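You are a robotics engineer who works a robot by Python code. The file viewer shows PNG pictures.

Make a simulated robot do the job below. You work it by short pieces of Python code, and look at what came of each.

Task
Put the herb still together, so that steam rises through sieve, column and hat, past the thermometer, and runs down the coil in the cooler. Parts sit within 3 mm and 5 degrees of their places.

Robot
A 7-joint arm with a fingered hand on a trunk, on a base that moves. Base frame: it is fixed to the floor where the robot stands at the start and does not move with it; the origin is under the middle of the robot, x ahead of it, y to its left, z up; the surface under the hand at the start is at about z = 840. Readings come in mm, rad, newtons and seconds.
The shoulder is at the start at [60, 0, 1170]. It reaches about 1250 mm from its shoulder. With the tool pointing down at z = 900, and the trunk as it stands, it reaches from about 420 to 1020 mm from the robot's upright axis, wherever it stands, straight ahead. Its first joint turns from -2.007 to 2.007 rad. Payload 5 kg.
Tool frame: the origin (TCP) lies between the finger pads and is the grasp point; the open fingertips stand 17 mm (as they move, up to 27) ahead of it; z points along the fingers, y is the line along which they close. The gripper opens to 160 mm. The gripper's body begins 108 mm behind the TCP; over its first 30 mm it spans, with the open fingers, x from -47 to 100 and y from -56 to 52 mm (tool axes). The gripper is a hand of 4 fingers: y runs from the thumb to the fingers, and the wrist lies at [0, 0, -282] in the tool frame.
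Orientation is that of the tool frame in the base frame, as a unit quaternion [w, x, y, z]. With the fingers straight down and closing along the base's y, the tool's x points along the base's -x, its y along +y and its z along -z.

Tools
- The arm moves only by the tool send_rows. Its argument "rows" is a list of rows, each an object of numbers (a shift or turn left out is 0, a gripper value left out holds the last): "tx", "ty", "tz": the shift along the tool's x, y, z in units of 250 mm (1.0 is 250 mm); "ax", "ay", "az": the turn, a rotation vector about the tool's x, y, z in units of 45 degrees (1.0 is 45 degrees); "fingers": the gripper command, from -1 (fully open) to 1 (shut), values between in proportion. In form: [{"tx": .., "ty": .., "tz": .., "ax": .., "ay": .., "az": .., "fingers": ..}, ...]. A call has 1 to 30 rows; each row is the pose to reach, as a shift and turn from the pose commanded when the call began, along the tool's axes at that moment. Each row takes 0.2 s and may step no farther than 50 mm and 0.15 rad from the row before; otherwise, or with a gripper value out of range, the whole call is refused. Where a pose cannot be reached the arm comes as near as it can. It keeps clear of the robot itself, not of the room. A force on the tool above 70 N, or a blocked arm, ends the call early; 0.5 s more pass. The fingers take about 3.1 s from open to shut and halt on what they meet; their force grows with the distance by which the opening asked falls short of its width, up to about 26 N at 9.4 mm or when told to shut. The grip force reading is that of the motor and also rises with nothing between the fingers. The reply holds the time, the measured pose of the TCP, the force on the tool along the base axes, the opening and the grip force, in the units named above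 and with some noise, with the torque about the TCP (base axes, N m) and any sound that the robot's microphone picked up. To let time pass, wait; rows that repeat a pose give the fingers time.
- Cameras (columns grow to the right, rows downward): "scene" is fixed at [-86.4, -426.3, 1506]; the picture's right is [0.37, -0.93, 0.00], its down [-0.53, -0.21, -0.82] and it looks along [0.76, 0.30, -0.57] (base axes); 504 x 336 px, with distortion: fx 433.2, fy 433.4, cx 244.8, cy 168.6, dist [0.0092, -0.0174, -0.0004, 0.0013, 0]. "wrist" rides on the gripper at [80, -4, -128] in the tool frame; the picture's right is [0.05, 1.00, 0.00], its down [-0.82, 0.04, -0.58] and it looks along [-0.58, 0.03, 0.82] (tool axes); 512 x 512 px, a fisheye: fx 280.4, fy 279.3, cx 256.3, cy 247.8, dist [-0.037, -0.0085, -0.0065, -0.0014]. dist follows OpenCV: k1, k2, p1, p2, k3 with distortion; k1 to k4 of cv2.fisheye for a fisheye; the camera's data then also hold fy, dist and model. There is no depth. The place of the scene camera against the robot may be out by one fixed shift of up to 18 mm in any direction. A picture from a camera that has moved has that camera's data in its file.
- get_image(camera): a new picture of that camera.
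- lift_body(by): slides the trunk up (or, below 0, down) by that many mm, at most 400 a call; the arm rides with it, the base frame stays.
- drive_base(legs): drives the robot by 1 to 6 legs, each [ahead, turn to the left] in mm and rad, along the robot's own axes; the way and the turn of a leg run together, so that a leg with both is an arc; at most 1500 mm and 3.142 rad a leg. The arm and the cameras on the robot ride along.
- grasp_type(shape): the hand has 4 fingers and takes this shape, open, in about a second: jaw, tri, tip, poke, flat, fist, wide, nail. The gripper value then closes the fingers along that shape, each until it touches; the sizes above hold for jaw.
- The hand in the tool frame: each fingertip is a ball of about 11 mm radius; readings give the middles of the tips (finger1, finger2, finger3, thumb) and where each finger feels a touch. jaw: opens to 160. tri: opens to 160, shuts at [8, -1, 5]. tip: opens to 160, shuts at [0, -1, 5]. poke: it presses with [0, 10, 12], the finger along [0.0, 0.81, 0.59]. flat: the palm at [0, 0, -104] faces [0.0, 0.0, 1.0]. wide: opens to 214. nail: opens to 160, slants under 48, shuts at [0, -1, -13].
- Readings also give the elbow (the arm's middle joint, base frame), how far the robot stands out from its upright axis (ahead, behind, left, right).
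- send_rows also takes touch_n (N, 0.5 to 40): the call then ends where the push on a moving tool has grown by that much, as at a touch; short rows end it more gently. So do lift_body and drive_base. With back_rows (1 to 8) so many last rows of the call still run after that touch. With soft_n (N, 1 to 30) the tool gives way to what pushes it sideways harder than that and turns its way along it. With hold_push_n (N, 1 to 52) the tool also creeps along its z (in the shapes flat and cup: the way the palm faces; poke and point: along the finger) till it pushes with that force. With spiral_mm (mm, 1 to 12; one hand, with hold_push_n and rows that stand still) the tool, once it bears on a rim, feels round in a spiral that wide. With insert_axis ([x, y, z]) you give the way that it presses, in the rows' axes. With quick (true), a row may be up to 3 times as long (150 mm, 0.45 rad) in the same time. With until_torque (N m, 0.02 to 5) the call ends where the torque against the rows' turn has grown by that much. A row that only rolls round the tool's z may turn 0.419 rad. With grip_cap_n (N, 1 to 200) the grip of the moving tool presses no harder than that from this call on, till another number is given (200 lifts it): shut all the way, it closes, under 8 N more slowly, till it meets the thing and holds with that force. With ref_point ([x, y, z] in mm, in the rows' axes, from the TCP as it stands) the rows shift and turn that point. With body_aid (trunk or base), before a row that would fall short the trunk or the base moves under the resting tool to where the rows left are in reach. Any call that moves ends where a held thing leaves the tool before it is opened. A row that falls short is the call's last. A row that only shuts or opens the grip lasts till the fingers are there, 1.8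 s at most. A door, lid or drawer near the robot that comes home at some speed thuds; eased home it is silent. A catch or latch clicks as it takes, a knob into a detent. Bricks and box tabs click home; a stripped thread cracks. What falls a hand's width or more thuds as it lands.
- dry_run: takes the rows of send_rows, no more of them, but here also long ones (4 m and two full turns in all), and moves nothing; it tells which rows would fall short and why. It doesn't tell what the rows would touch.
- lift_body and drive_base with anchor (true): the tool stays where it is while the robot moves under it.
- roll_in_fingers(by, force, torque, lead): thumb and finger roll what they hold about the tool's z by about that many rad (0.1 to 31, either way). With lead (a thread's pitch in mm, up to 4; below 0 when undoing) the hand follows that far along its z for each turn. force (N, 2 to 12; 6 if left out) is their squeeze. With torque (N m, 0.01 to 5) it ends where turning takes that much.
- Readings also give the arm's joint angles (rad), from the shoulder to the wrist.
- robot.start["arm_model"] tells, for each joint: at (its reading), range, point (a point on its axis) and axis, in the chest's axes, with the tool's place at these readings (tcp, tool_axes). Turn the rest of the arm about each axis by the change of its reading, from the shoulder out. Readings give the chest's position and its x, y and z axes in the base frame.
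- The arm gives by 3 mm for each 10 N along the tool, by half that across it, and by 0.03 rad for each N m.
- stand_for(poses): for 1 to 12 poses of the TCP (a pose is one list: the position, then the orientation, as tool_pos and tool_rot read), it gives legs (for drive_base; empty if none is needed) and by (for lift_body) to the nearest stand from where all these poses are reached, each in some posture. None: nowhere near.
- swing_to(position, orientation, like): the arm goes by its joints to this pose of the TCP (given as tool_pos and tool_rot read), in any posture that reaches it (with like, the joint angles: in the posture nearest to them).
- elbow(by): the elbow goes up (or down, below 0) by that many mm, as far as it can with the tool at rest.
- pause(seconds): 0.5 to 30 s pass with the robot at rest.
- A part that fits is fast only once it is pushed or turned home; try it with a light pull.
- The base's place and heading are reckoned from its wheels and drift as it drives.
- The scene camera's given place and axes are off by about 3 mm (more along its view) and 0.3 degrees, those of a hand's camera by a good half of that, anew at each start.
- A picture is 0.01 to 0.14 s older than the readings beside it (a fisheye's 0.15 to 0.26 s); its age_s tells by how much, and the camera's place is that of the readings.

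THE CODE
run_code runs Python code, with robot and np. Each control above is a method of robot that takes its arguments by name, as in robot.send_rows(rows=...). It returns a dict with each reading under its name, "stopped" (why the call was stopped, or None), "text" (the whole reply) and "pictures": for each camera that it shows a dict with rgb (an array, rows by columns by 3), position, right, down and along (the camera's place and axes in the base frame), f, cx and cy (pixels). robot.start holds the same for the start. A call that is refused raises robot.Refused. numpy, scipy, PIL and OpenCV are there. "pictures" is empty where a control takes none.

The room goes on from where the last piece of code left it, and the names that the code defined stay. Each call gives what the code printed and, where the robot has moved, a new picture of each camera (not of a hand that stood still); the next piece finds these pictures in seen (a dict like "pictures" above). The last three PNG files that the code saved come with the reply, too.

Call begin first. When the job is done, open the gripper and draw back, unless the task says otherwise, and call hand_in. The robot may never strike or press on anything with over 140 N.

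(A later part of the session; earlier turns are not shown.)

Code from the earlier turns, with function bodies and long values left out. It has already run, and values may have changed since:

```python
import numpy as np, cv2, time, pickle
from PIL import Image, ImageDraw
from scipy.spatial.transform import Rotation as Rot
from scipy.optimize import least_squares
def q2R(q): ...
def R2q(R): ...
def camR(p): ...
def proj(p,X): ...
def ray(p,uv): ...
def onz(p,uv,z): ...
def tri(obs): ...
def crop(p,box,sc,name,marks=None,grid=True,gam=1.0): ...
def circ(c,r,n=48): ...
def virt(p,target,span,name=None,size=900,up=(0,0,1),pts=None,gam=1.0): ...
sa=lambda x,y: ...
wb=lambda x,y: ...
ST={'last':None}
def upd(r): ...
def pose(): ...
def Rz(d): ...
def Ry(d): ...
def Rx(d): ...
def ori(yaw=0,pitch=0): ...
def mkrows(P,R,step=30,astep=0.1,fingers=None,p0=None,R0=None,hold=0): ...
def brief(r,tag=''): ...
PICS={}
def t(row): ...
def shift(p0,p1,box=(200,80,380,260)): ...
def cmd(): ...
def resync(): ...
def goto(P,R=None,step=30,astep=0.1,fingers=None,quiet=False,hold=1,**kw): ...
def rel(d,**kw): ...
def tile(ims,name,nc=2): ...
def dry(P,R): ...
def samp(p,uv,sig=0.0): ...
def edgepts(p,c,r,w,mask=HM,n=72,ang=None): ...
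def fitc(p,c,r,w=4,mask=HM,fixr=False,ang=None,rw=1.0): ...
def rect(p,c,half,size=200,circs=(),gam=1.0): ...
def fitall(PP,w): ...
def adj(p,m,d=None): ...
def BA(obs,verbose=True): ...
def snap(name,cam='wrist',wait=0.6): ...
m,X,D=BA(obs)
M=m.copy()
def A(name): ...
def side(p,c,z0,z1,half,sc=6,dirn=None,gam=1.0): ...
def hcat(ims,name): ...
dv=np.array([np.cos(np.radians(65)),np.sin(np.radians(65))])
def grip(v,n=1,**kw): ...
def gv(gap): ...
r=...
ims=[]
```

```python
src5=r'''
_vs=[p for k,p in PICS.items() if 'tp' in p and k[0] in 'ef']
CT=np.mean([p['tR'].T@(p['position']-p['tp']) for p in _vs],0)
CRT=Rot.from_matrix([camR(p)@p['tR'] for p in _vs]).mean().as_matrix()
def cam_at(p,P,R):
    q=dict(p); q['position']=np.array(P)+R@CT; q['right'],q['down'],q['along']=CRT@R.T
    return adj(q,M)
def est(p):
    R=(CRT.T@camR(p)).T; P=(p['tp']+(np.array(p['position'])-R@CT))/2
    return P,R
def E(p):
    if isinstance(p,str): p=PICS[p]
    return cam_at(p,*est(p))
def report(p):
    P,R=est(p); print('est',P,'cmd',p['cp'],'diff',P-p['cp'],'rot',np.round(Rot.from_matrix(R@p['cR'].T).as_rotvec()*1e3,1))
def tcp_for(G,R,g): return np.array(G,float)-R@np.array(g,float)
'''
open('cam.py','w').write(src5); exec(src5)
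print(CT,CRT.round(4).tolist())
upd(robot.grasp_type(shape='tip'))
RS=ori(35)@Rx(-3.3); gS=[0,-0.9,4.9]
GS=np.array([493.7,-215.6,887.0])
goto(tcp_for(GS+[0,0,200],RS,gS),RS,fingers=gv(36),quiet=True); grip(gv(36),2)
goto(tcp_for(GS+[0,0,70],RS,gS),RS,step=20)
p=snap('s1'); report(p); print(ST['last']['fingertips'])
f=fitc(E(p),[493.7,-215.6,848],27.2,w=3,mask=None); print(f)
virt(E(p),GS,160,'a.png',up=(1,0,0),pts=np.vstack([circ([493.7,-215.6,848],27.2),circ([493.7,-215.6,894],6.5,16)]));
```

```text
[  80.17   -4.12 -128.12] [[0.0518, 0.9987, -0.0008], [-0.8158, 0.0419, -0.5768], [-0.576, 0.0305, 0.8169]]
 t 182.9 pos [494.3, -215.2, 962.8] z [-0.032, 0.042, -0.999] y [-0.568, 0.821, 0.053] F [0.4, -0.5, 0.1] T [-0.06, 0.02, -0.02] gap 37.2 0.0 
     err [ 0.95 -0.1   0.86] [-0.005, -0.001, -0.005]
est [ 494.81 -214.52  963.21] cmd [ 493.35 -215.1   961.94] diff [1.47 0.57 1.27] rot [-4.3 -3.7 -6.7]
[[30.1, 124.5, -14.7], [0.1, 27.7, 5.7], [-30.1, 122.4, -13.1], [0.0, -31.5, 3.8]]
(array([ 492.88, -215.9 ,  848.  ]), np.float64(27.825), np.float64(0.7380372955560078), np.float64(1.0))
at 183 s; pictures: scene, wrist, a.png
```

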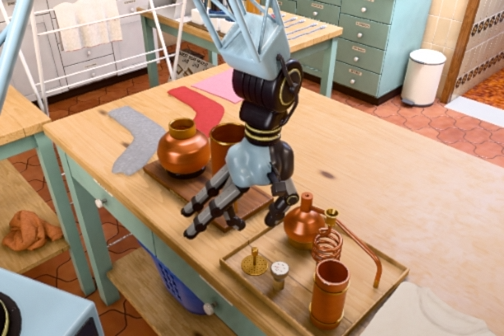

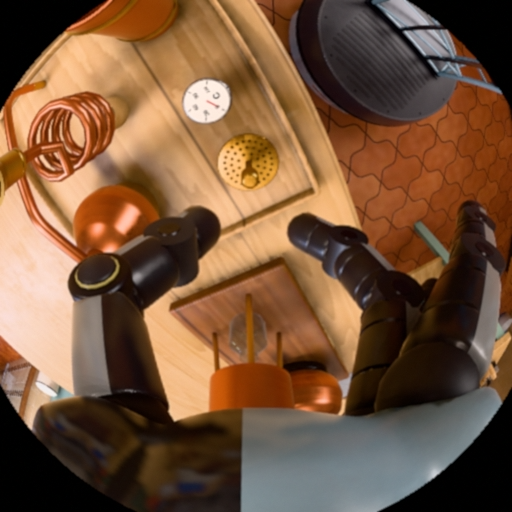

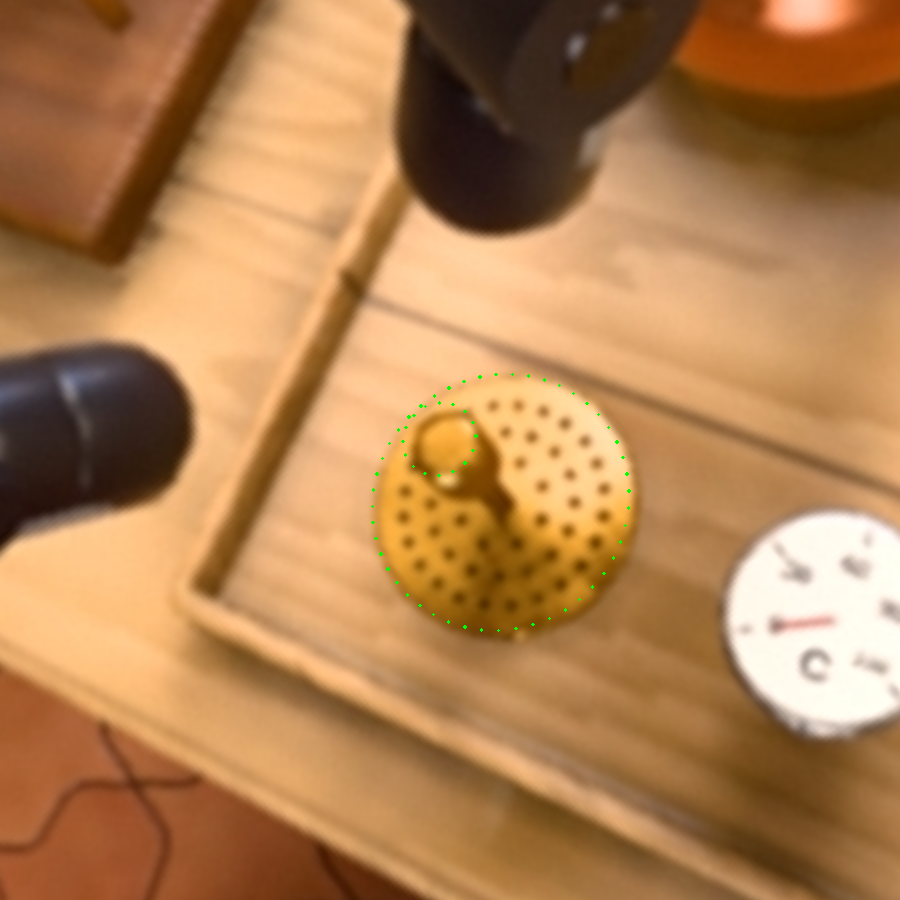

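```python
ks=[k for k,p in PICS.items() if 'cp' in p and k[0] in 'efs']
dP=np.array([est(PICS[k])[0]-PICS[k]['cp'] for k in ks]); dR=np.array([Rot.from_matrix(est(PICS[k])[1]@PICS[k]['cR'].T).as_rotvec() for k in ks])
for k,a,b in zip(ks,dP,dR): print(k,PICS[k]['cp'],a,b*1e3)
print(dP.mean(0),dP.std(0),dR.mean(0)*1e3,dR.std(0)*1e3)
ST['P']=ST['P']+dP[[0,1,2,4,5,6,7,-1]].mean(0); ST['R']=Rot.from_rotvec(dR.mean(0)).as_matrix()@ST['R']
goto(tcp_for(GS+[0,0,25],RS,gS),RS,step=10)
goto(tcp_for(GS,RS,gS),RS,step=5,touch_n=4)
p=snap('s2'); report(p); print(ST['last']['fingertips'])
f=fitc(E(p),[493.7,-215.6,848],27.2,w=3,mask=None); print(f)
def tips(p,r=None):
    P,R=est(p); return P+np.array((r or ST['last'])['fingertips'])@R.T
print(tips(p))
virt(E(p),GS,100,'a.png',up=(0,0,1),pts=np.vstack([circ([493.7,-215.6,848],27.2),circ([493.7,-215.6,894],6.5,16),tips(p)]));
```

```text
e0 [ 480. -300. 1060.] [1.92 0.09 1.03] [-0.36  1.21 -6.37]
e1 [ 450. -260. 1060.] [1.89 1.74 0.83] [-3.5  -2.93 -6.52]
e2 [ 500. -300. 1060.] [ 1.21 -1.38  0.35] [ 1.7  -4.85 -7.48]
e3 [ 470. -400. 1060.] [2.56 0.33 1.14] [-6.69  0.07 -6.89]
e4 [ 500. -300. 1060.] [3.14 0.2  0.32] [-7.99 -4.13 -1.7 ]
e5 [ 580. -330. 1060.] [-0.69  0.    0.51] [-7.94 -4.   -3.16]
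e6 [ 500. -300. 1060.] [ 1.06  0.04 -0.21] [-4.23 -6.69 -5.49]
e7 [ 500. -230. 1060.] [ 2.6   0.99 -0.02] [-3.13 -6.91 -3.69]
f0 [ 675.  -50. 1110.] [-0.13 -1.53  0.3 ] [-4.91 -6.15 -3.99]
f1 [ 750.  110. 1110.] [3.46 0.84 0.14] [-3.73 -5.52 -4.88]
f2 [ 760.   50. 1110.] [ 1.03 -1.71 -0.59] [-3.91 -0.12 -4.95]
f3 [ 690. -110. 1110.] [ 0.47 -1.47  0.36] [-3.69 -1.64 -5.64]
f4 [ 650. -100. 1110.] [-0.13  2.13  0.4 ] [-3.01 -0.46 -3.99]
f5 [ 640. -130. 1110.] [ 1.03  1.24 -0.92] [-3.52 -2.95 -1.02]
f6 [ 715.   30. 1110.] [-0.15 -1.37 -1.36] [-4.49 -4.79 -0.83]
f7 [ 700.   80. 1110.] [ 3.78  0.61 -0.99] [-0.83 -0.43 -3.68]
f8 [ 620.  -80. 1110.] [ 0.88 -1.82  0.45] [ 0.57 -3.95 -1.74]
f9 [ 660.  -40. 1110.] [ 1.19 -0.59  0.28] [-1.27 -1.18 -4.39]
s1 [ 493.35 -215.1   961.94] [1.47 0.57 1.27] [-4.26 -3.71 -6.69]
[ 1.4  -0.06  0.17] [1.24 1.18 0.7 ] [-3.43 -3.11 -4.37] [2.51 2.39 1.97]
 t 185.0 pos [492.9, -214.8, 915.8] z [-0.031, 0.045, -0.999] y [-0.575, 0.816, 0.054] F [0.4, 0.7, -1.4] T [0.0, 0.0, 0.01] gap 37.2 0.0 
     err [-0.45  0.3  -1.14] [-0.002, -0.002, 0.003]
 t 186.7 pos [493.3, -216.7, 891.9] z [-0.031, 0.045, -0.999] y [-0.574, 0.817, 0.054] F [-0.6, 0.8, 0.1] T [-0.03, 0.0, -0.02] gap 37.2 0.0 
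     err [-0.05 -1.6  -0.04] [-0.002, -0.002, 0.001]
est [ 494.17 -216.54  892.54] cmd [ 493.35 -215.1   891.94] diff [ 0.83 -1.45  0.59] rot [-2.6 -3.1  2.5]
[[30.1, 124.5, -14.7], [0.1, 27.7, 5.7], [-30.1, 122.4, -13.1], [0.0, -31.5, 3.8]]
(array([ 492.39, -217.22,  848.  ]), np.float64(28.1375), np.float64(0.691127880642425), np.float64(1.0))
[[ 398.43 -132.87  913.87]
 [ 478.   -193.73  888.33]
 [ 448.82  -99.86  912.22]
 [ 512.16 -242.09  887.05]]
at 187 s; pictures: scene, wrist, a.png
```

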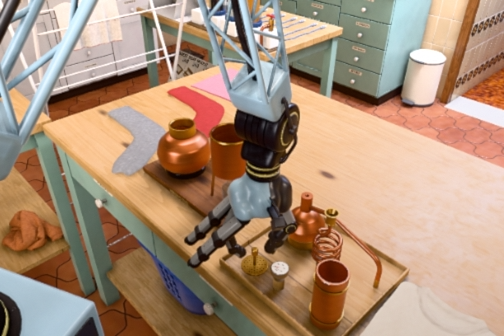

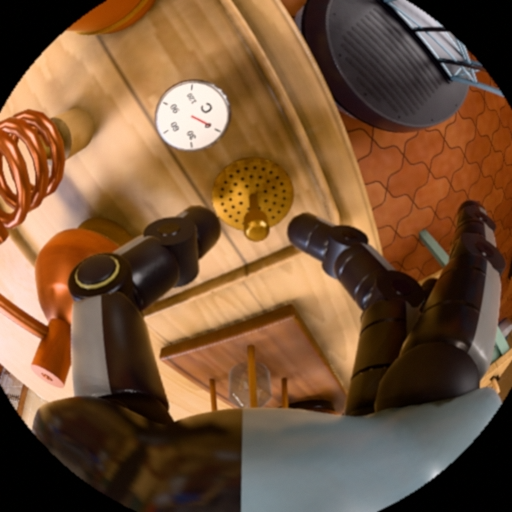

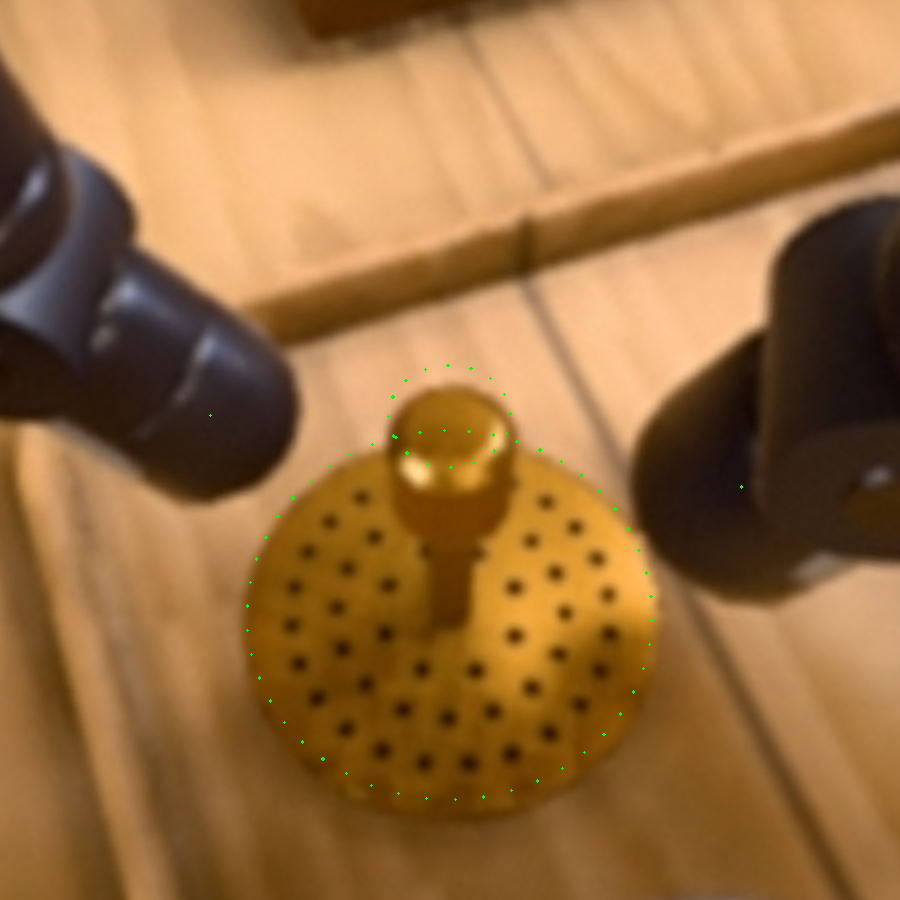

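```python
def pnp(p,items,verbose=True):
    q=E(p); ob=[]
    for c,r in items:
        f=fitc(q,c,r,w=3,mask=None,rw=0.8); ob.append((np.array(c),proj(q,f[0])[0]))
        if verbose: print('  ',f[0]-c,round(f[1],2),round(f[2],2))
    def res(x):
        qq=dict(q); qq['position']=q['position']+x
        return np.concatenate([(proj(qq,c)[0]-uv)/0.4 for c,uv in ob]+[x/3])
    s=least_squares(res,np.zeros(3)); print('shift',s.x,'res',s.fun*0.4,'sd',np.sqrt(np.diag(np.linalg.inv(s.jac.T@s.jac))))
    return s.x
it=[([493.7,-215.6,847.5],27.6),([460.8,-276.6,897.8],16),([600.8,-286.5,968.7],12.2)]
pnp(PICS['s2'],it); pnp(PICS['s1'],it[:2])
tile([rect(E('s2'),c,r*1.3,400,[(c,r)]) for c,r in it],'a.png',3)
```

```text
[-1.25 -1.49  0.  ] 28.17 0.69
   [-0.64 -2.12  0.  ] 15.55 0.87
   [-0.04 -2.01  0.  ] 12.13 0.74
shift [ 0.91  1.95 -0.36] res [-0.82  0.22  0.55 -0.17 -0.06  0.1   0.12  0.26 -0.05] sd [0.18 0.13 0.29]
   [-0.65 -0.2   0.  ] 27.86 0.74
   [-0.45 -1.4   0.  ] 15.6 0.92
shift [ 1.    1.1  -2.81] res [-0.48  0.1   0.36 -0.07  0.13  0.15 -0.37] sd [0.33 0.23 1.45]
at 187 s; pictures: a.png
```

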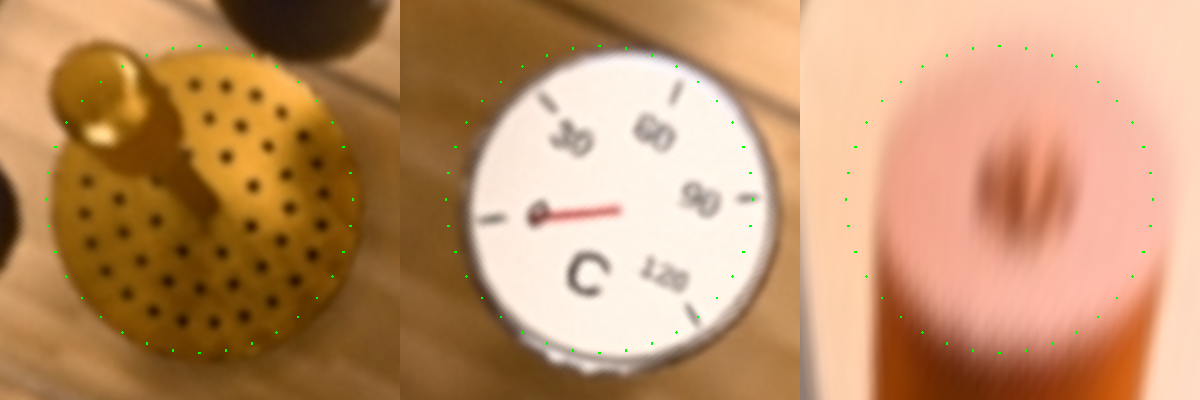

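```python
rel([-1.8,-0.6,-0.3])
p=snap('s3'); report(p); x=pnp(p,it); P,R=est(p); print('grasp pt',P+x+R@gS, 'want',GS)
```

```text
t 187.7 pos [491.1, -217.5, 890.8] z [-0.031, 0.045, -0.999] y [-0.574, 0.817, 0.054] F [0.7, -1.3, -0.3] T [-0.01, 0.0, -0.02] gap 37.2 0.1 
     err [-0.45 -1.8  -0.84] [-0.002, -0.002, 0.001]
est [ 491.39 -217.11  891.31] cmd [ 491.55 -215.7   891.64] diff [-0.16 -1.42 -0.34] rot [-1.6 -2.9  1.3]
   [-1.32 -0.82  0.  ] 28.13 0.67
   [-0.75 -1.48  0.  ] 15.55 0.87
   [-0.71 -1.56  0.  ] 12.22 0.69
shift [ 0.99  1.36 -0.18] res [-0.92  0.05  0.44 -0.24  0.21  0.27  0.13  0.18 -0.02] sd [0.18 0.13 0.3 ]
grasp pt [ 492.74 -216.26  886.19] want [ 493.7 -215.6  887. ]
at 188 s; pictures: scene, wrist
```

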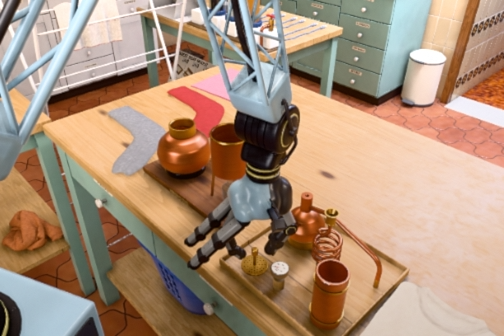

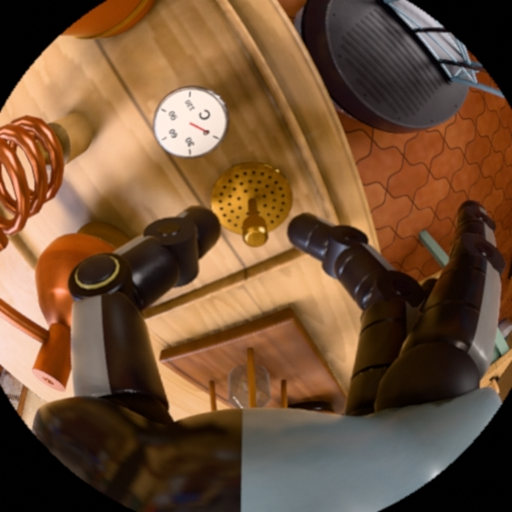

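```python
rel([0.8,0.7,0.2])
p=snap('s4'); report(p); x=pnp(p,it); P,R=est(p); print('grasp pt',P+x+R@gS, 'want',GS)
```

```text
t 188.8 pos [491.9, -216.1, 891.5] z [-0.031, 0.045, -0.999] y [-0.574, 0.817, 0.054] F [-0.2, -0.9, -0.2] T [-0.01, 0.01, 0.03] gap 37.2 0.0 
     err [-0.45 -1.1  -0.34] [-0.002, -0.002, 0.001]
est [ 491.93 -216.38  891.9 ] cmd [ 492.35 -215.    891.84] diff [-0.42 -1.38  0.06] rot [-3.4 -2.7  1.5]
   [-1.75 -1.57  0.  ] 28.0 0.67
   [-0.89 -2.05  0.  ] 15.49 0.89
   [-1.11 -1.93  0.  ] 11.97 0.78
shift [ 1.16  1.91 -0.07] res [-0.92  0.42  0.58 -0.3  -0.01  0.09  0.15  0.25 -0.01] sd [0.18 0.13 0.3 ]
grasp pt [ 493.45 -214.99  886.89] want [ 493.7 -215.6  887. ]
at 189 s; pictures: scene, wrist
```

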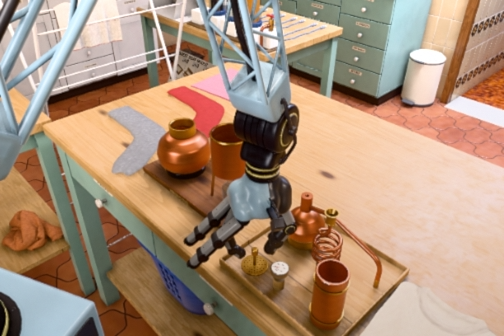

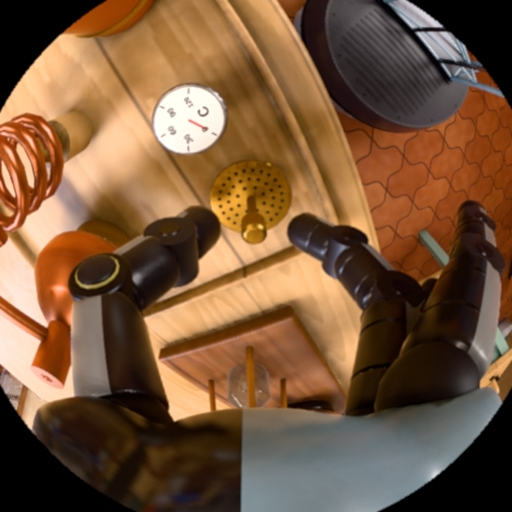

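```python
r=upd(robot.pause(seconds=1.0)); print([l for l in r['text'].split('\n') if 'force' in l])
r=grip(gv(20),1); brief(r)
r=grip(1,4,grip_cap_n=12); print(r['text'])
p=snap('s5')
virt(E(p),GS,100,'a.png',up=(0,0,1));
```

```text
['ft_force: [-0.3, -0.6, -1.0]', 'mean force: [-0.1, -0.04, -0.06]', 'finger_force: 0.1']
 t 192.0 pos [491.8, -216.3, 891.4] z [-0.031, 0.045, -0.999] y [-0.574, 0.817, 0.054] F [-1.3, -0.4, 0.4] T [0.0, 0.04, -0.01] gap 20.5 0.1 
time_s: 193.9
tool_pos: [491.8, -216.3, 891.2]
tool_rot: [-0.008, -0.301, 0.953, 0.026]
ft_force: [-0.5, -0.3, 0.3]
mean force: [0.18, 0.03, 0.13]
torque: [-0.03, 0.02, 0.05]
finger_gap: 10.1
finger_force: 12.6
shape: tip
fingertips: [[30.0, 98.8, 2.0], [0.1, 14.1, 6.2], [-30.7, 99.5, 3.2], [0.6, -18.1, 3.8]]
touch: [-, [-0.6, 5.8, 6.2], -, [0.3, -8.1, 3.9]]
joint angles: [0.744, 0.534, 0.307, 2.243, -0.298, 0.452, -2.384]
elbow: [285.9, -184.9, 1577.6]
joints allow a turn about the tool's z of: [6.283, -1.396]
trunk travel left (down, up): [-525.0, 465.0]
robot x, y, heading: [1.8, 1.0, 0.002]
stands out: [561.0, 310.0, 350.0, 350.0]
chest position: [0.5, 0.1, 1170.0]
chest axes: [[1.0, 0.0, -0.0001], [0.0, 1.0, 0.0001], [0.0001, -0.0001, 1.0]]
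at 195 s; pictures: scene, wrist, a.png
```

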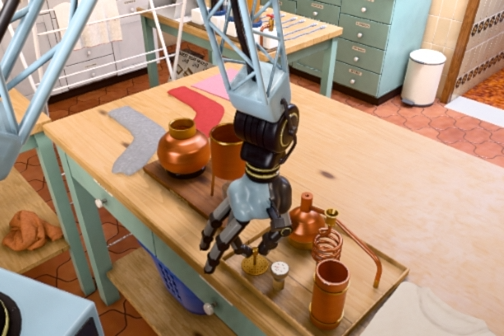

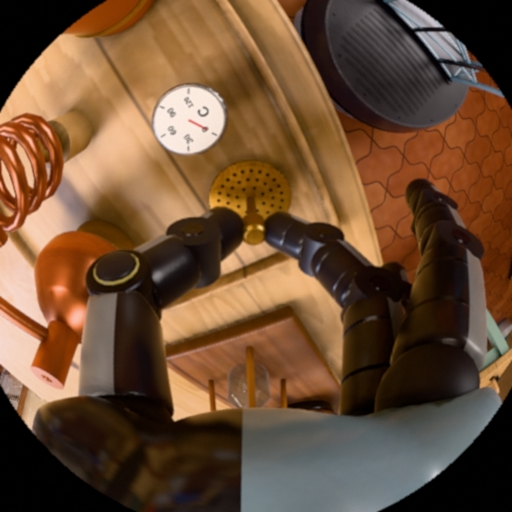

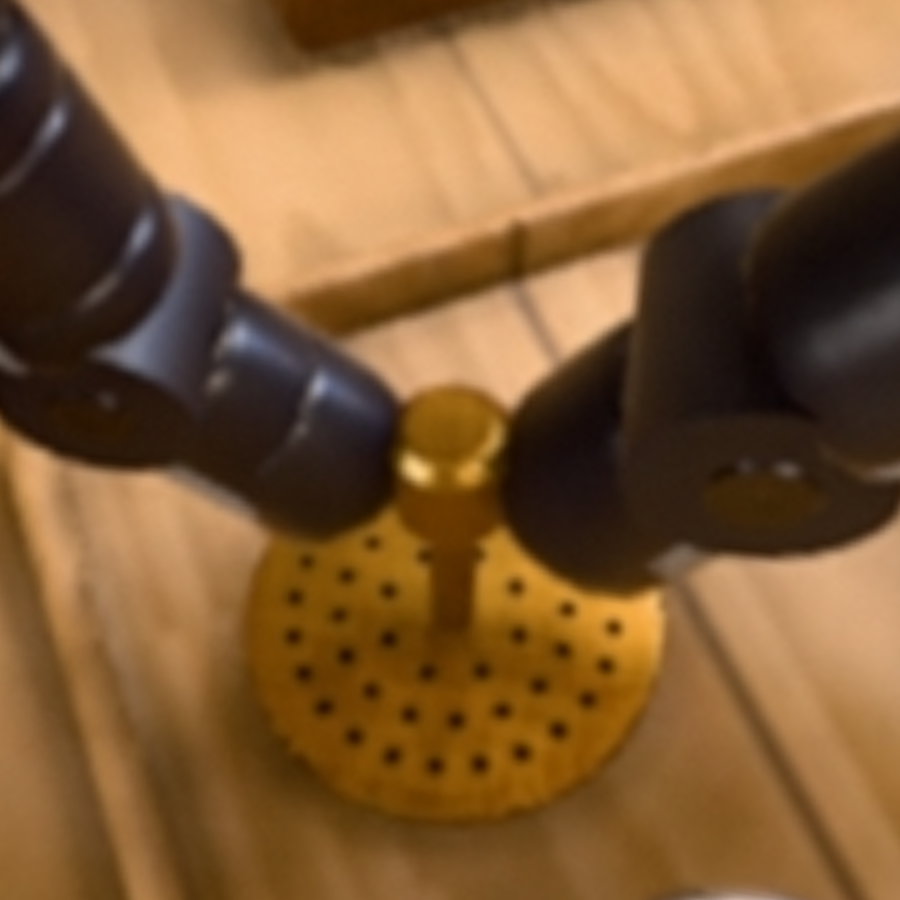

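```python
def mf(t=1.0):
    r=upd(robot.pause(seconds=t)); print('mean force',r.get('mean force'),'T',r['torque'],'gap',r['finger_gap'],r['finger_force'],'touch',r.get('touch')); return np.array(r['mean force'])
rel([0,0,24],step=6); mf()
rel([0,0,210],step=25)
p=snap('s6'); mf()
# sieve disc in the tool frame, before and after
def intool(p,ct,r,Rref,w=3,mask=None,ang=None,rw=1.0):
    """fit a circle, horizontal at tool orientation Rref, centre offset ct from the TCP (base axes)"""
    q=cam_at(p,np.zeros(3),Rref); return fitc(q,ct,r,w=w,mask=mask,ang=ang,rw=rw)
for k in ['s4','s5','s6']:
    print(k,intool(PICS[k],[0.4,-0.5,-44.3],27.8,RS,ang=(125,305)))
tile([rect(cam_at(PICS[k],np.zeros(3),RS),[0.4,-0.5,-44.3],36,500,[([0.4,-0.5,-44.3],27.8)]) for k in ['s5','s6']],'a.png')
```

```text
t 196.1 pos [493.2, -214.9, 915.8] z [-0.031, 0.045, -0.999] y [-0.574, 0.817, 0.054] F [0.8, 0.2, -1.3] T [-0.01, 0.02, 0.04] gap 10.1 12.1 
     err [ 0.85  0.1  -0.04] [-0.002, -0.002, 0.001]
mean force [0.05, 0.08, -0.59] T [0.0, 0.0, 0.02] gap 10.1 12.2 touch [None, [-0.6, 6.2, 5.8], None, [0.0, -8.1, 4.0]]
 t 199.2 pos [491.9, -214.9, 1127.4] z [-0.028, 0.043, -0.999] y [-0.574, 0.817, 0.052] F [-0.5, 0.3, -1.5] T [0.0, -0.03, 0.0] gap 10.0 11.5 
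     err [-0.45  0.1   1.56] [-0.004, -0.005, 0.001]
mean force [-0.11, -0.35, -0.78] T [0.03, 0.02, 0.01] gap 10.0 12.5 touch [None, [0.1, 6.2, 5.8], None, [-0.1, -7.7, 3.5]]
s4 (array([ -0.09,  -0.84, -44.3 ]), np.float64(27.975), np.float64(0.7865205920350454), np.float64(1.0))
s5 (array([  0.9 ,  -0.06, -44.3 ]), np.float64(27.825), np.float64(0.8510658852348936), np.float64(1.0))
s6 (array([  0.41,  -0.95, -44.3 ]), np.float64(27.6625), np.float64(0.8471126675132127), np.float64(1.0))
at 201 s; pictures: scene, wrist, a.png
```

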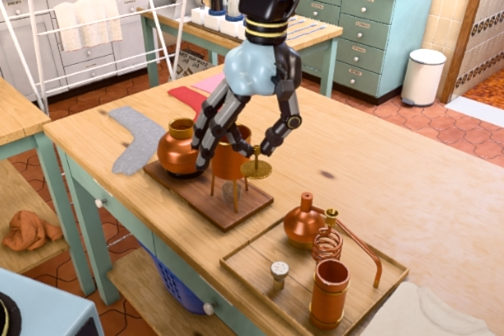

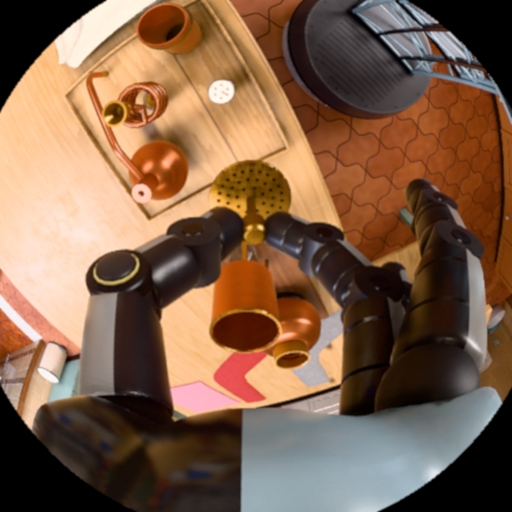

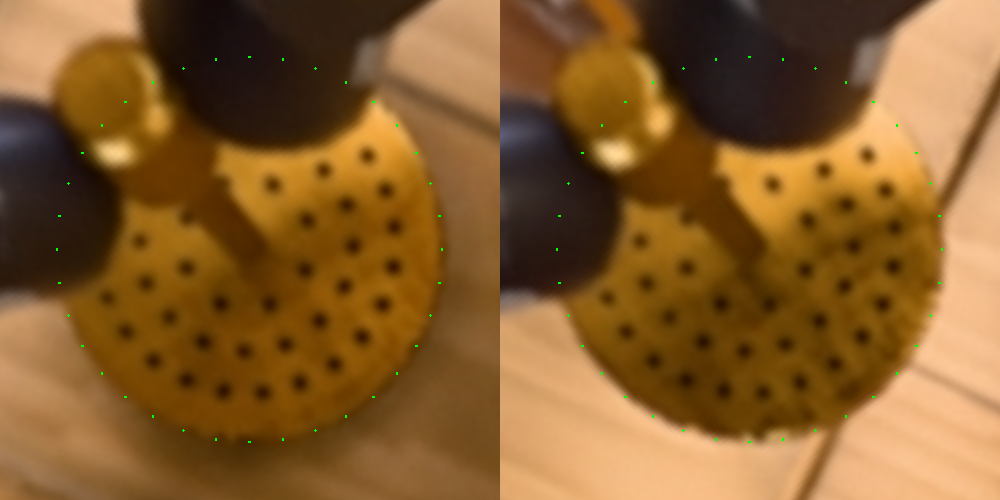

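```python
POT=np.array([731.6,66.6,991.]); COOL=np.array([654.6,-97.0,1042.])
goto([731.2,67.4,1130],RS,step=25)
goto([731.2,67.4,1075],RS,step=15)
p=snap('s7'); report(p)
q=E(p)
f=fitc(q,POT,33,w=3,mask=None,ang=(110,320)); print(f)
tile([rect(q,POT,45,600,[(POT,33),(POT,29.3)]),virt(q,POT,130,size=600)['im']],'a.png')
```

```text
t 204.5 pos [731.5, 67.7, 1127.6] z [-0.029, 0.045, -0.999] y [-0.574, 0.817, 0.054] F [-0.1, 0.3, -1.7] T [0.0, -0.01, 0.03] gap 10.0 12.0 
     err [ 0.3  0.3 -2.4] [-0.002, -0.004, 0.001]
 t 205.9 pos [731.2, 67.7, 1071.6] z [-0.029, 0.045, -0.999] y [-0.574, 0.817, 0.054] F [-0.1, 0.1, 0.1] T [0.03, 0.0, -0.02] gap 10.0 11.9 
     err [ 0.   0.3 -3.4] [-0.002, -0.004, 0.001]
est [ 731.82   67.99 1072.31] cmd [ 731.2   67.4 1075. ] diff [ 0.62  0.59 -2.69] rot [-2.7 -2.2  2.3]
(array([734.55,  66.91, 991.  ]), np.float64(31.8125), np.float64(0.5090762793581315), np.float64(1.0))
at 206 s; pictures: scene, wrist, a.png
```

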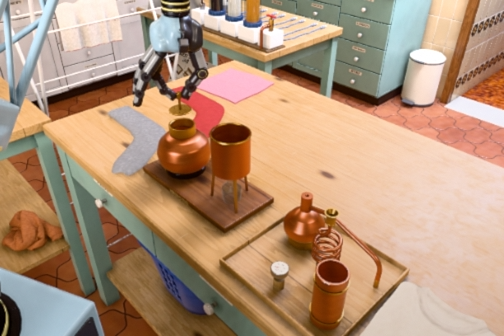

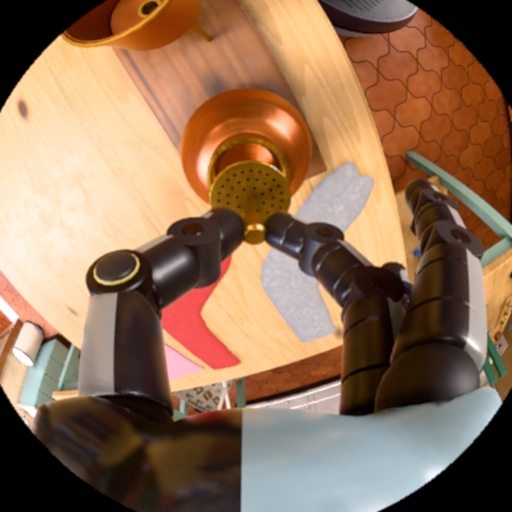

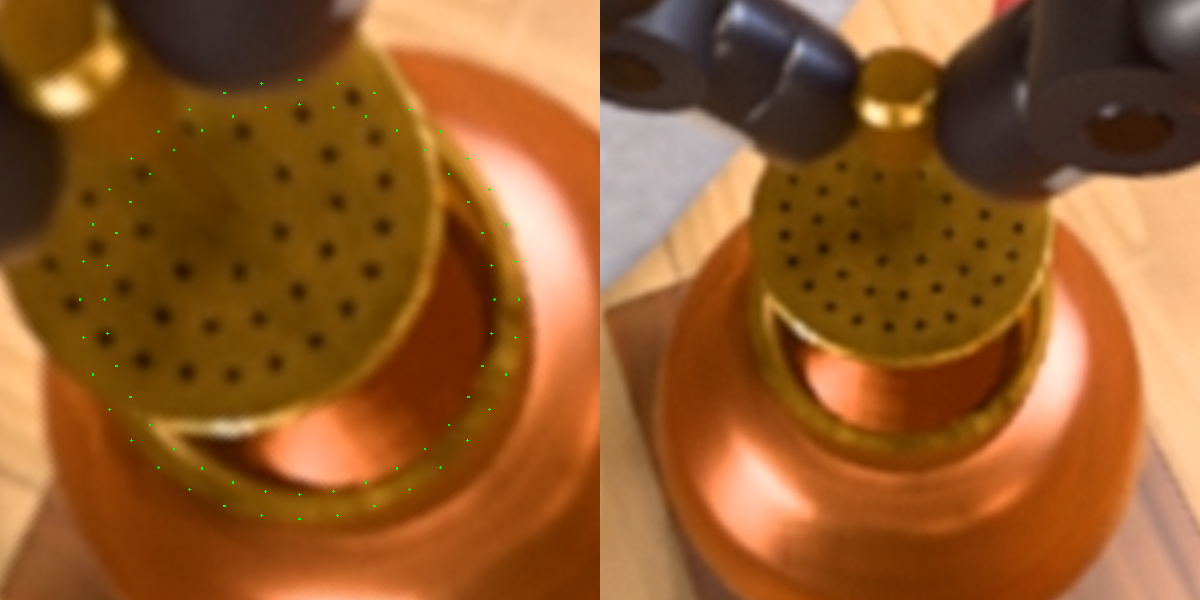

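```python
goto([731.0,66.9,1041.5],RS,step=8,touch_n=2)
p=snap('s8'); report(p)
q=E(p); P,R=est(p); sv=P+R@RS.T@np.array([0.4,-0.8,-44.3]); print('sieve',sv)
tile([rect(q,POT,45,700,[(POT,33),(POT,29.3)]),virt(q,POT,100,size=700)['im']],'a.png')
```

```text
t 208.2 pos [728.6, 66.4, 1039.5] z [-0.033, 0.044, -0.998] y [-0.575, 0.816, 0.055] F [0.9, 0.0, -1.3] T [0.01, -0.01, 0.04] gap 10.0 12.1 
     err [-2.4 -0.5 -2. ] [-0.003, -0.0, 0.003]
est [ 729.22   65.77 1039.83] cmd [ 731.    66.9 1041.5] diff [-1.78 -1.13 -1.67] rot [-3.4 -1.9  1.4]
sieve [729.71  64.82 995.53]
at 209 s; pictures: scene, wrist, a.png
```

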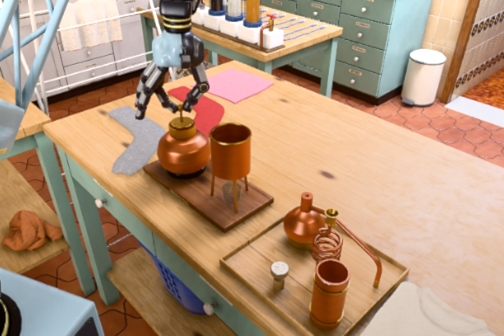

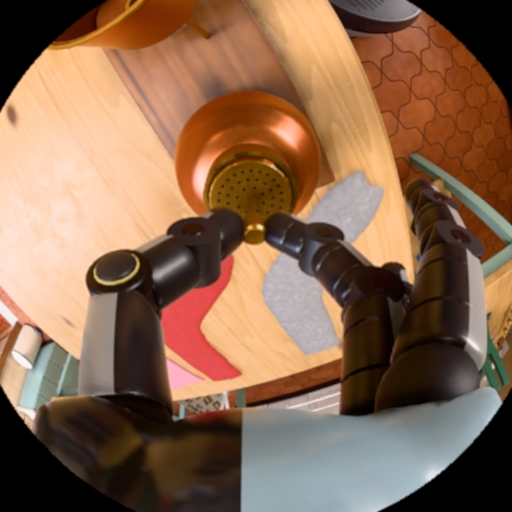

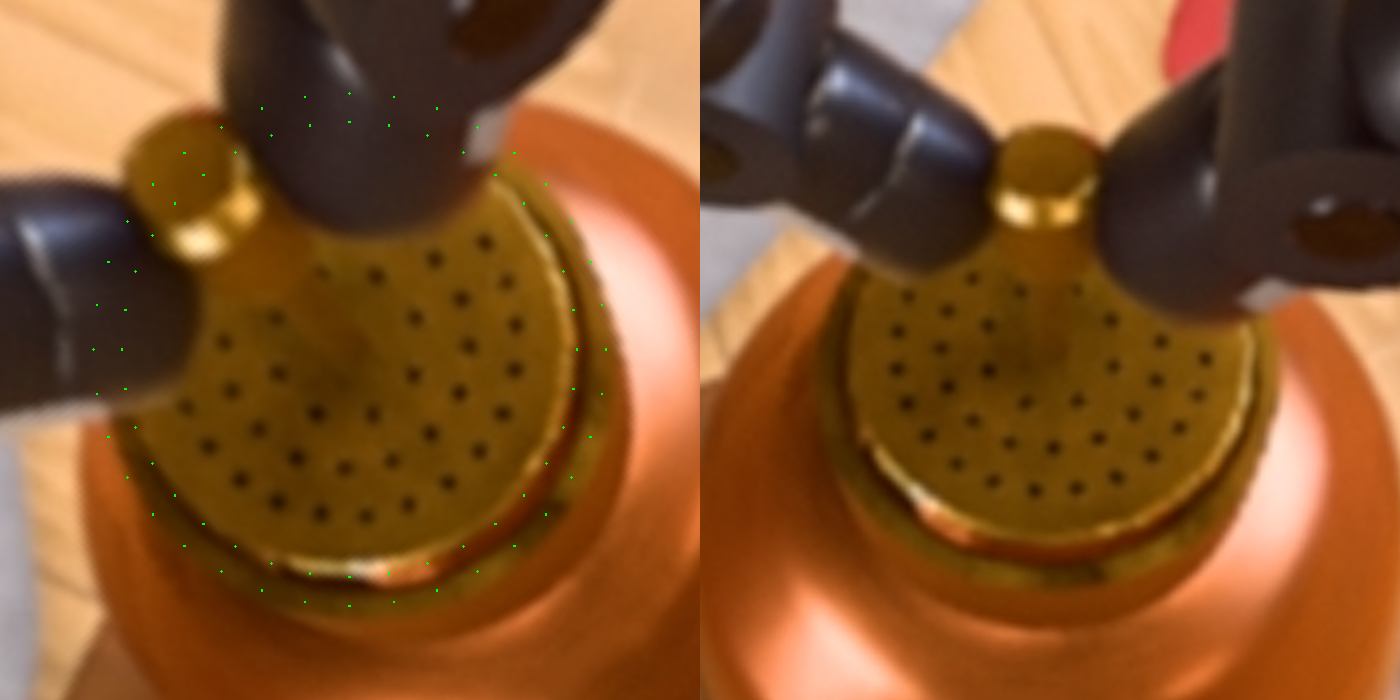

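```python
rel([0.7,1.0,0])
r=rel([0,0,-14],step=2,touch_n=2); mf()
p=snap('s9'); report(p)
q=E(p); P,R=est(p); sv=P+R@RS.T@np.array([0.4,-0.8,-44.3]); print('sieve',sv)
virt(q,POT,100,'a.png',size=800);
```

```text
t 209.3 pos [729.9, 65.2, 1040.9] z [-0.031, 0.045, -0.999] y [-0.575, 0.816, 0.054] F [-0.1, 0.2, -0.7] T [0.01, 0.02, 0.03] gap 10.0 12.0 
     err [-1.8 -2.7 -0.6] [-0.002, -0.002, 0.003]
 t 211.0 pos [730.9, 67.5, 1032.7] z [-0.031, 0.045, -0.999] y [-0.575, 0.816, 0.054] F [0.4, -0.9, -0.6] T [0.02, 0.04, 0.01] gap 10.0 12.0 STOP:stopped in row 6: the force on the tool changed by as much as was asked; the commanded pose now lies on the row's line, as far along as the tool got
     err [0. 0. 0.] [0.0, 0.0, 0.0]
mean force [-0.29, -0.15, -0.73] T [-0.02, 0.0, -0.02] gap 10.0 11.6 touch [None, [-0.2, 5.6, 6.4], None, [-0.4, -7.6, 3.5]]
est [ 731.95   67.71 1033.48] cmd [ 730.9   67.5 1032.7] diff [1.05 0.21 0.78] rot [-0.2 -0.6 -0.2]
sieve [732.47  66.8  989.18]
at 213 s; pictures: scene, wrist, a.png
```

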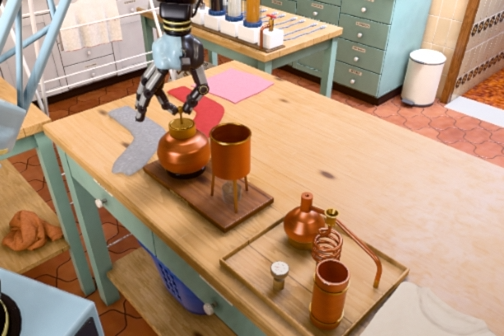

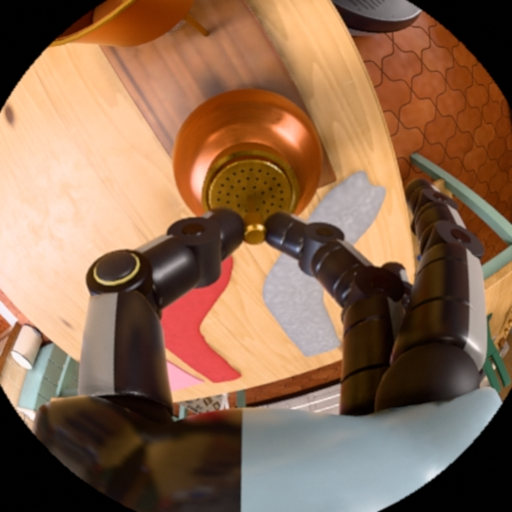

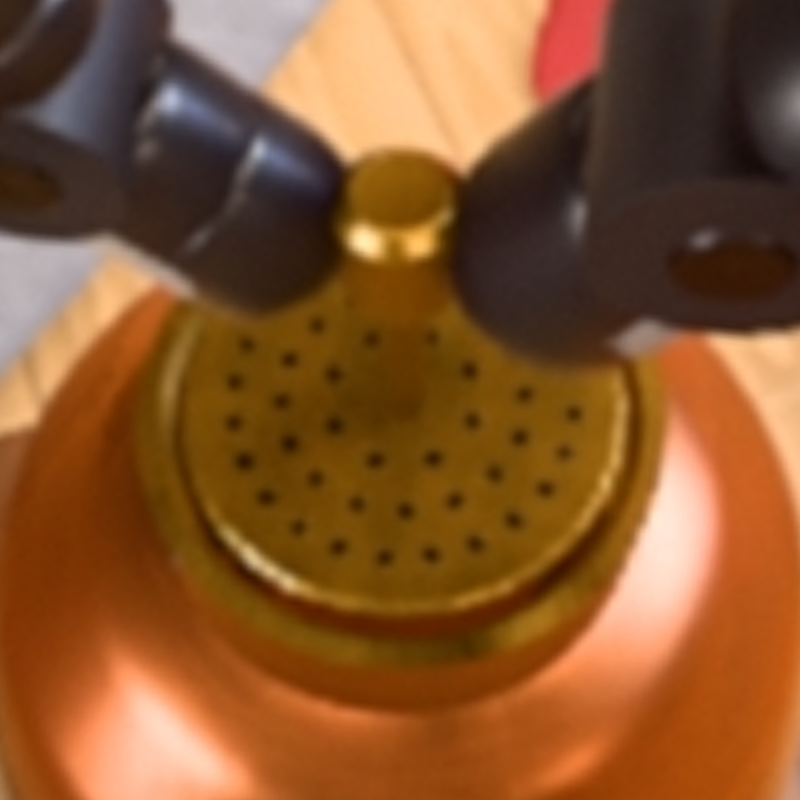

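```python
src6=r'''
def goto(P,R=None,step=30,astep=0.1,fingers=None,quiet=False,hold=1,**kw):
    P=np.array(P,float)
    if R is None: R=ST['R']
    while True:
        p0,R0=cmd()
        rows=mkrows(P,R,step,astep,fingers,p0=p0,R0=R0,hold=hold)
        part=rows[:30]
        r=upd(robot.send_rows(rows=part,**kw))
        l=part[-1]
        ST['P']=p0+R0@np.array([l['tx'],l['ty'],l['tz']])*250
        ST['R']=R0@Rot.from_rotvec(np.array([l['ax'],l['ay'],l['az']])*np.pi/4).as_matrix()
        if r['stopped'] and "row's line" in r['stopped'] and np.linalg.norm(P-p0)>0.5:
            d=(P-p0)/np.linalg.norm(P-p0); s=(pose()[0]-p0)@d; ST['P']=p0+d*s
            f=np.clip(s/np.linalg.norm(P-p0),0,1)
            ST['R']=R0@Rot.from_rotvec(Rot.from_matrix(R0.T@R).as_rotvec()*f).as_matrix(); break
        if r['stopped'] or kw.get('hold_push_n') or kw.get('soft_n'): resync(); break
        if len(rows)<=30: break
    e=pose()[0]-ST['P']
    if not quiet: brief(r); print('     err',e,np.round(Rot.from_matrix(pose()[1]@ST['R'].T).as_rotvec(),3).tolist())
    if np.linalg.norm(e)>6: print('BIG ERR',e,r['text'])
    return r
'''
open('mv3.py','w').write(src6); exec(src6)
ST['P']=np.array([731.7,67.9,1033.2]); ST['R']=RS.copy()
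for k in ['s7','s8','s9']: print(k,shift(PICS['s6'],PICS[k],(225,172,280,205)))
tile([rect(cam_at(PICS[k],np.zeros(3),RS),[0.4,-0.5,-44.3],40,500,[([0.4,-0.8,-44.3],27.7)],gam=0.7) for k in ['s6','s8','s9']],'a.png',3)
```

```text
s7 [-0.55  0.25]
s8 [-0.45  0.21]
s9 [-0.37 -1.  ]
at 213 s; pictures: a.png
```

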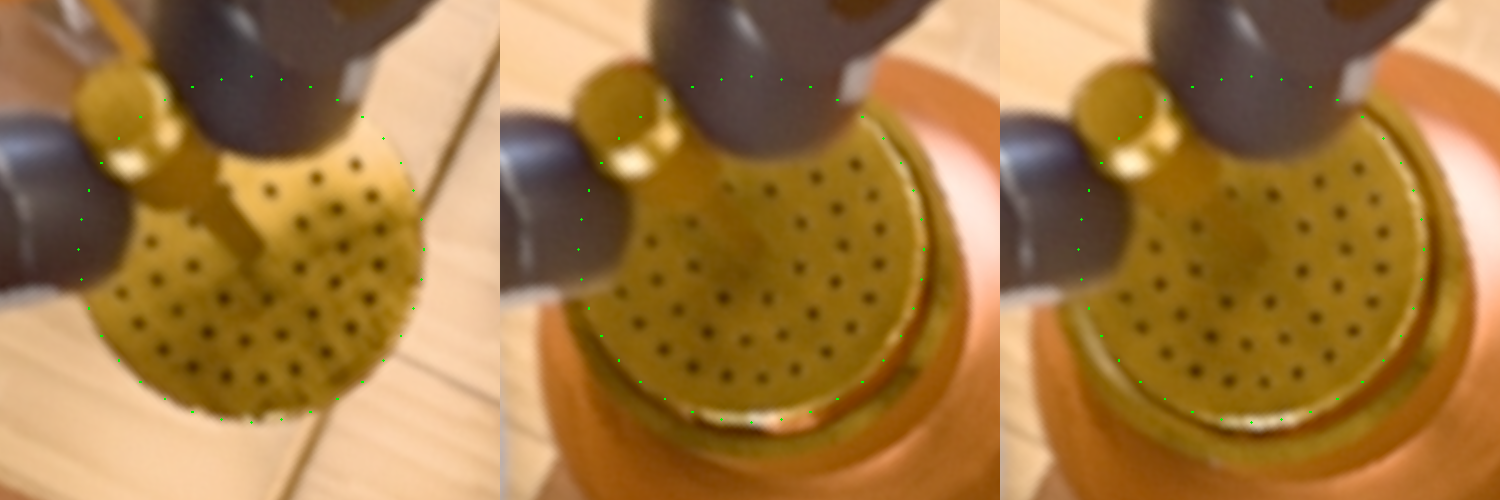

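```python
rel([-1.15,-0.8,0])
r=rel([0,0,-12],step=2,touch_n=2.5); mf()
p=snap('s10'); report(p)
q=E(p); P,R=est(p); sv=P+R@RS.T@np.array([0.4,-0.8,-44.3]); print('sieve',sv,shift(PICS['s6'],p,(230,180,275,205)))
virt(q,POT,100,'a.png',size=800,gam=0.8);
```

```text
t 213.1 pos [730.6, 67.0, 1034.0] z [-0.031, 0.045, -0.999] y [-0.575, 0.816, 0.054] F [-0.3, 0.3, -0.4] T [0.01, -0.02, 0.01] gap 10.0 12.2 
     err [ 0.05 -0.1   0.8 ] [-0.002, -0.002, 0.003]
 t 214.7 pos [730.4, 67.2, 1021.0] z [-0.031, 0.045, -0.999] y [-0.575, 0.816, 0.054] F [0.9, 0.4, -1.2] T [0.01, 0.03, 0.01] gap 10.0 11.9 
     err [-0.15  0.1  -0.2 ] [-0.002, -0.002, 0.003]
mean force [0.21, 0.03, -1.03] T [0.02, 0.01, 0.02] gap 10.0 11.6 touch [None, [-0.1, 5.0, 6.3], None, [0.4, -7.0, 3.9]]
est [ 730.78   67.02 1022.38] cmd [ 730.55   67.1  1021.2 ] diff [ 0.23 -0.08  1.18] rot [-3.7 -3.8  2. ]
sieve [731.35  66.06 978.08] [-0.16  0.14]
at 216 s; pictures: scene, wrist, a.png
```

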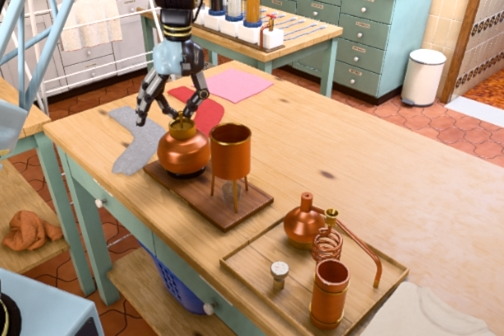

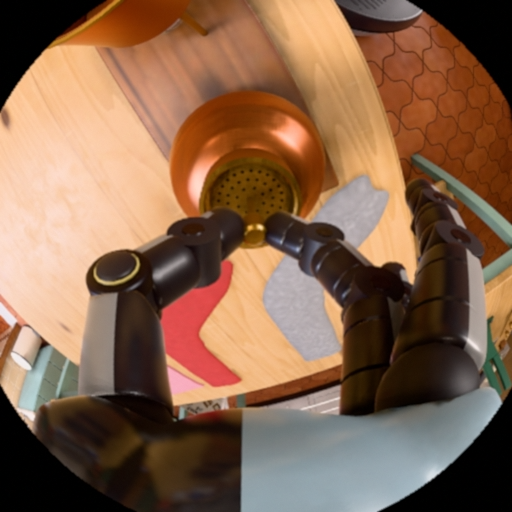

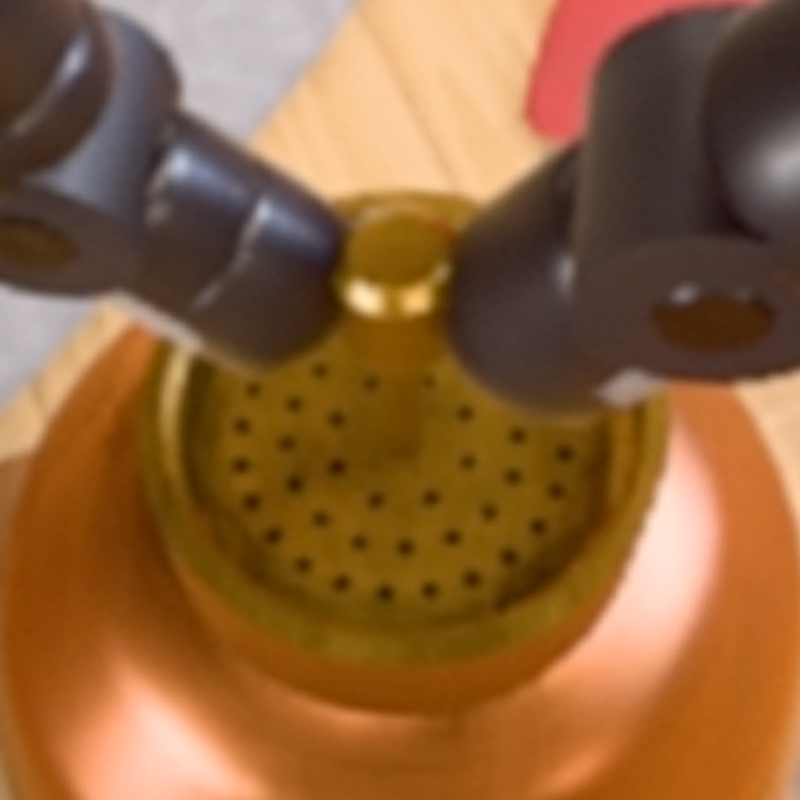

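```python
r=rel([0,0,-13],step=1.5,touch_n=2.5); mf()
p=snap('s11'); report(p)
q=E(p); P,R=est(p); sv=P+R@RS.T@np.array([0.4,-0.8,-44.3]); print('sieve',sv,shift(PICS['s6'],p,(230,185,275,205)))
virt(q,POT,100,'a.png',size=800,gam=0.8);
```

```text
t 218.4 pos [730.3, 66.2, 1013.0] z [-0.031, 0.045, -0.999] y [-0.575, 0.816, 0.054] F [-0.3, -0.3, 1.3] T [0.05, -0.03, 0.0] gap 10.0 12.0 STOP:stopped in row 8: the force on the tool changed by as much as was asked; the commanded pose now lies on the row's line, as far along as the tool got
     err [-0.25 -0.9   0.  ] [-0.002, -0.002, 0.003]
mean force [-0.06, -0.11, 0.72] T [0.0, 0.02, -0.01] gap 10.0 12.1 touch [None, [-0.5, 5.8, 6.4], None, [0.4, -7.0, 4.1]]
est [ 731.01   66.2  1013.26] cmd [ 730.55   67.1  1013.  ] diff [ 0.46 -0.9   0.26] rot [-3.9 -1.9  1.9]
Traceback (most recent call last):
  File "code34", line 4, in <module>
    q=E(p); P,R=est(p); sv=P+R@RS.T@np.array([0.4,-0.8,-44.3]); print('sieve',sv,shift(PICS['s6'],p,(230,185,275,205)))
                                                                                 ~~~~~^^^^^^^^^^^^^^^^^^^^^^^^^^^^^^^^
  File "code9", line 6, in shift
    _,M=cv2.findTransformECC(a[y0:y1,x0:x1],b,M,cv2.MOTION_TRANSLATION,(3,100,1e-6),None,3)
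        ~~~~~~~~~~~~~~~~~~~~^^^^^^^^^^^^^^^^^^^^^^^^^^^^^^^^^^^^^^^^^^^^^^^^^^^^^^^^^^^^^^^
cv2.error: OpenCV(4.12.0) /io/opencv/modules/video/src/ecc.cpp:589: error: (-7:Iterations do not converge) The algorithm stopped before its convergence. The correlation is going to be minimized. Images may be uncorrelated or non-overlapped in function 'findTransformECC'
at 220 s; pictures: scene, wrist
```

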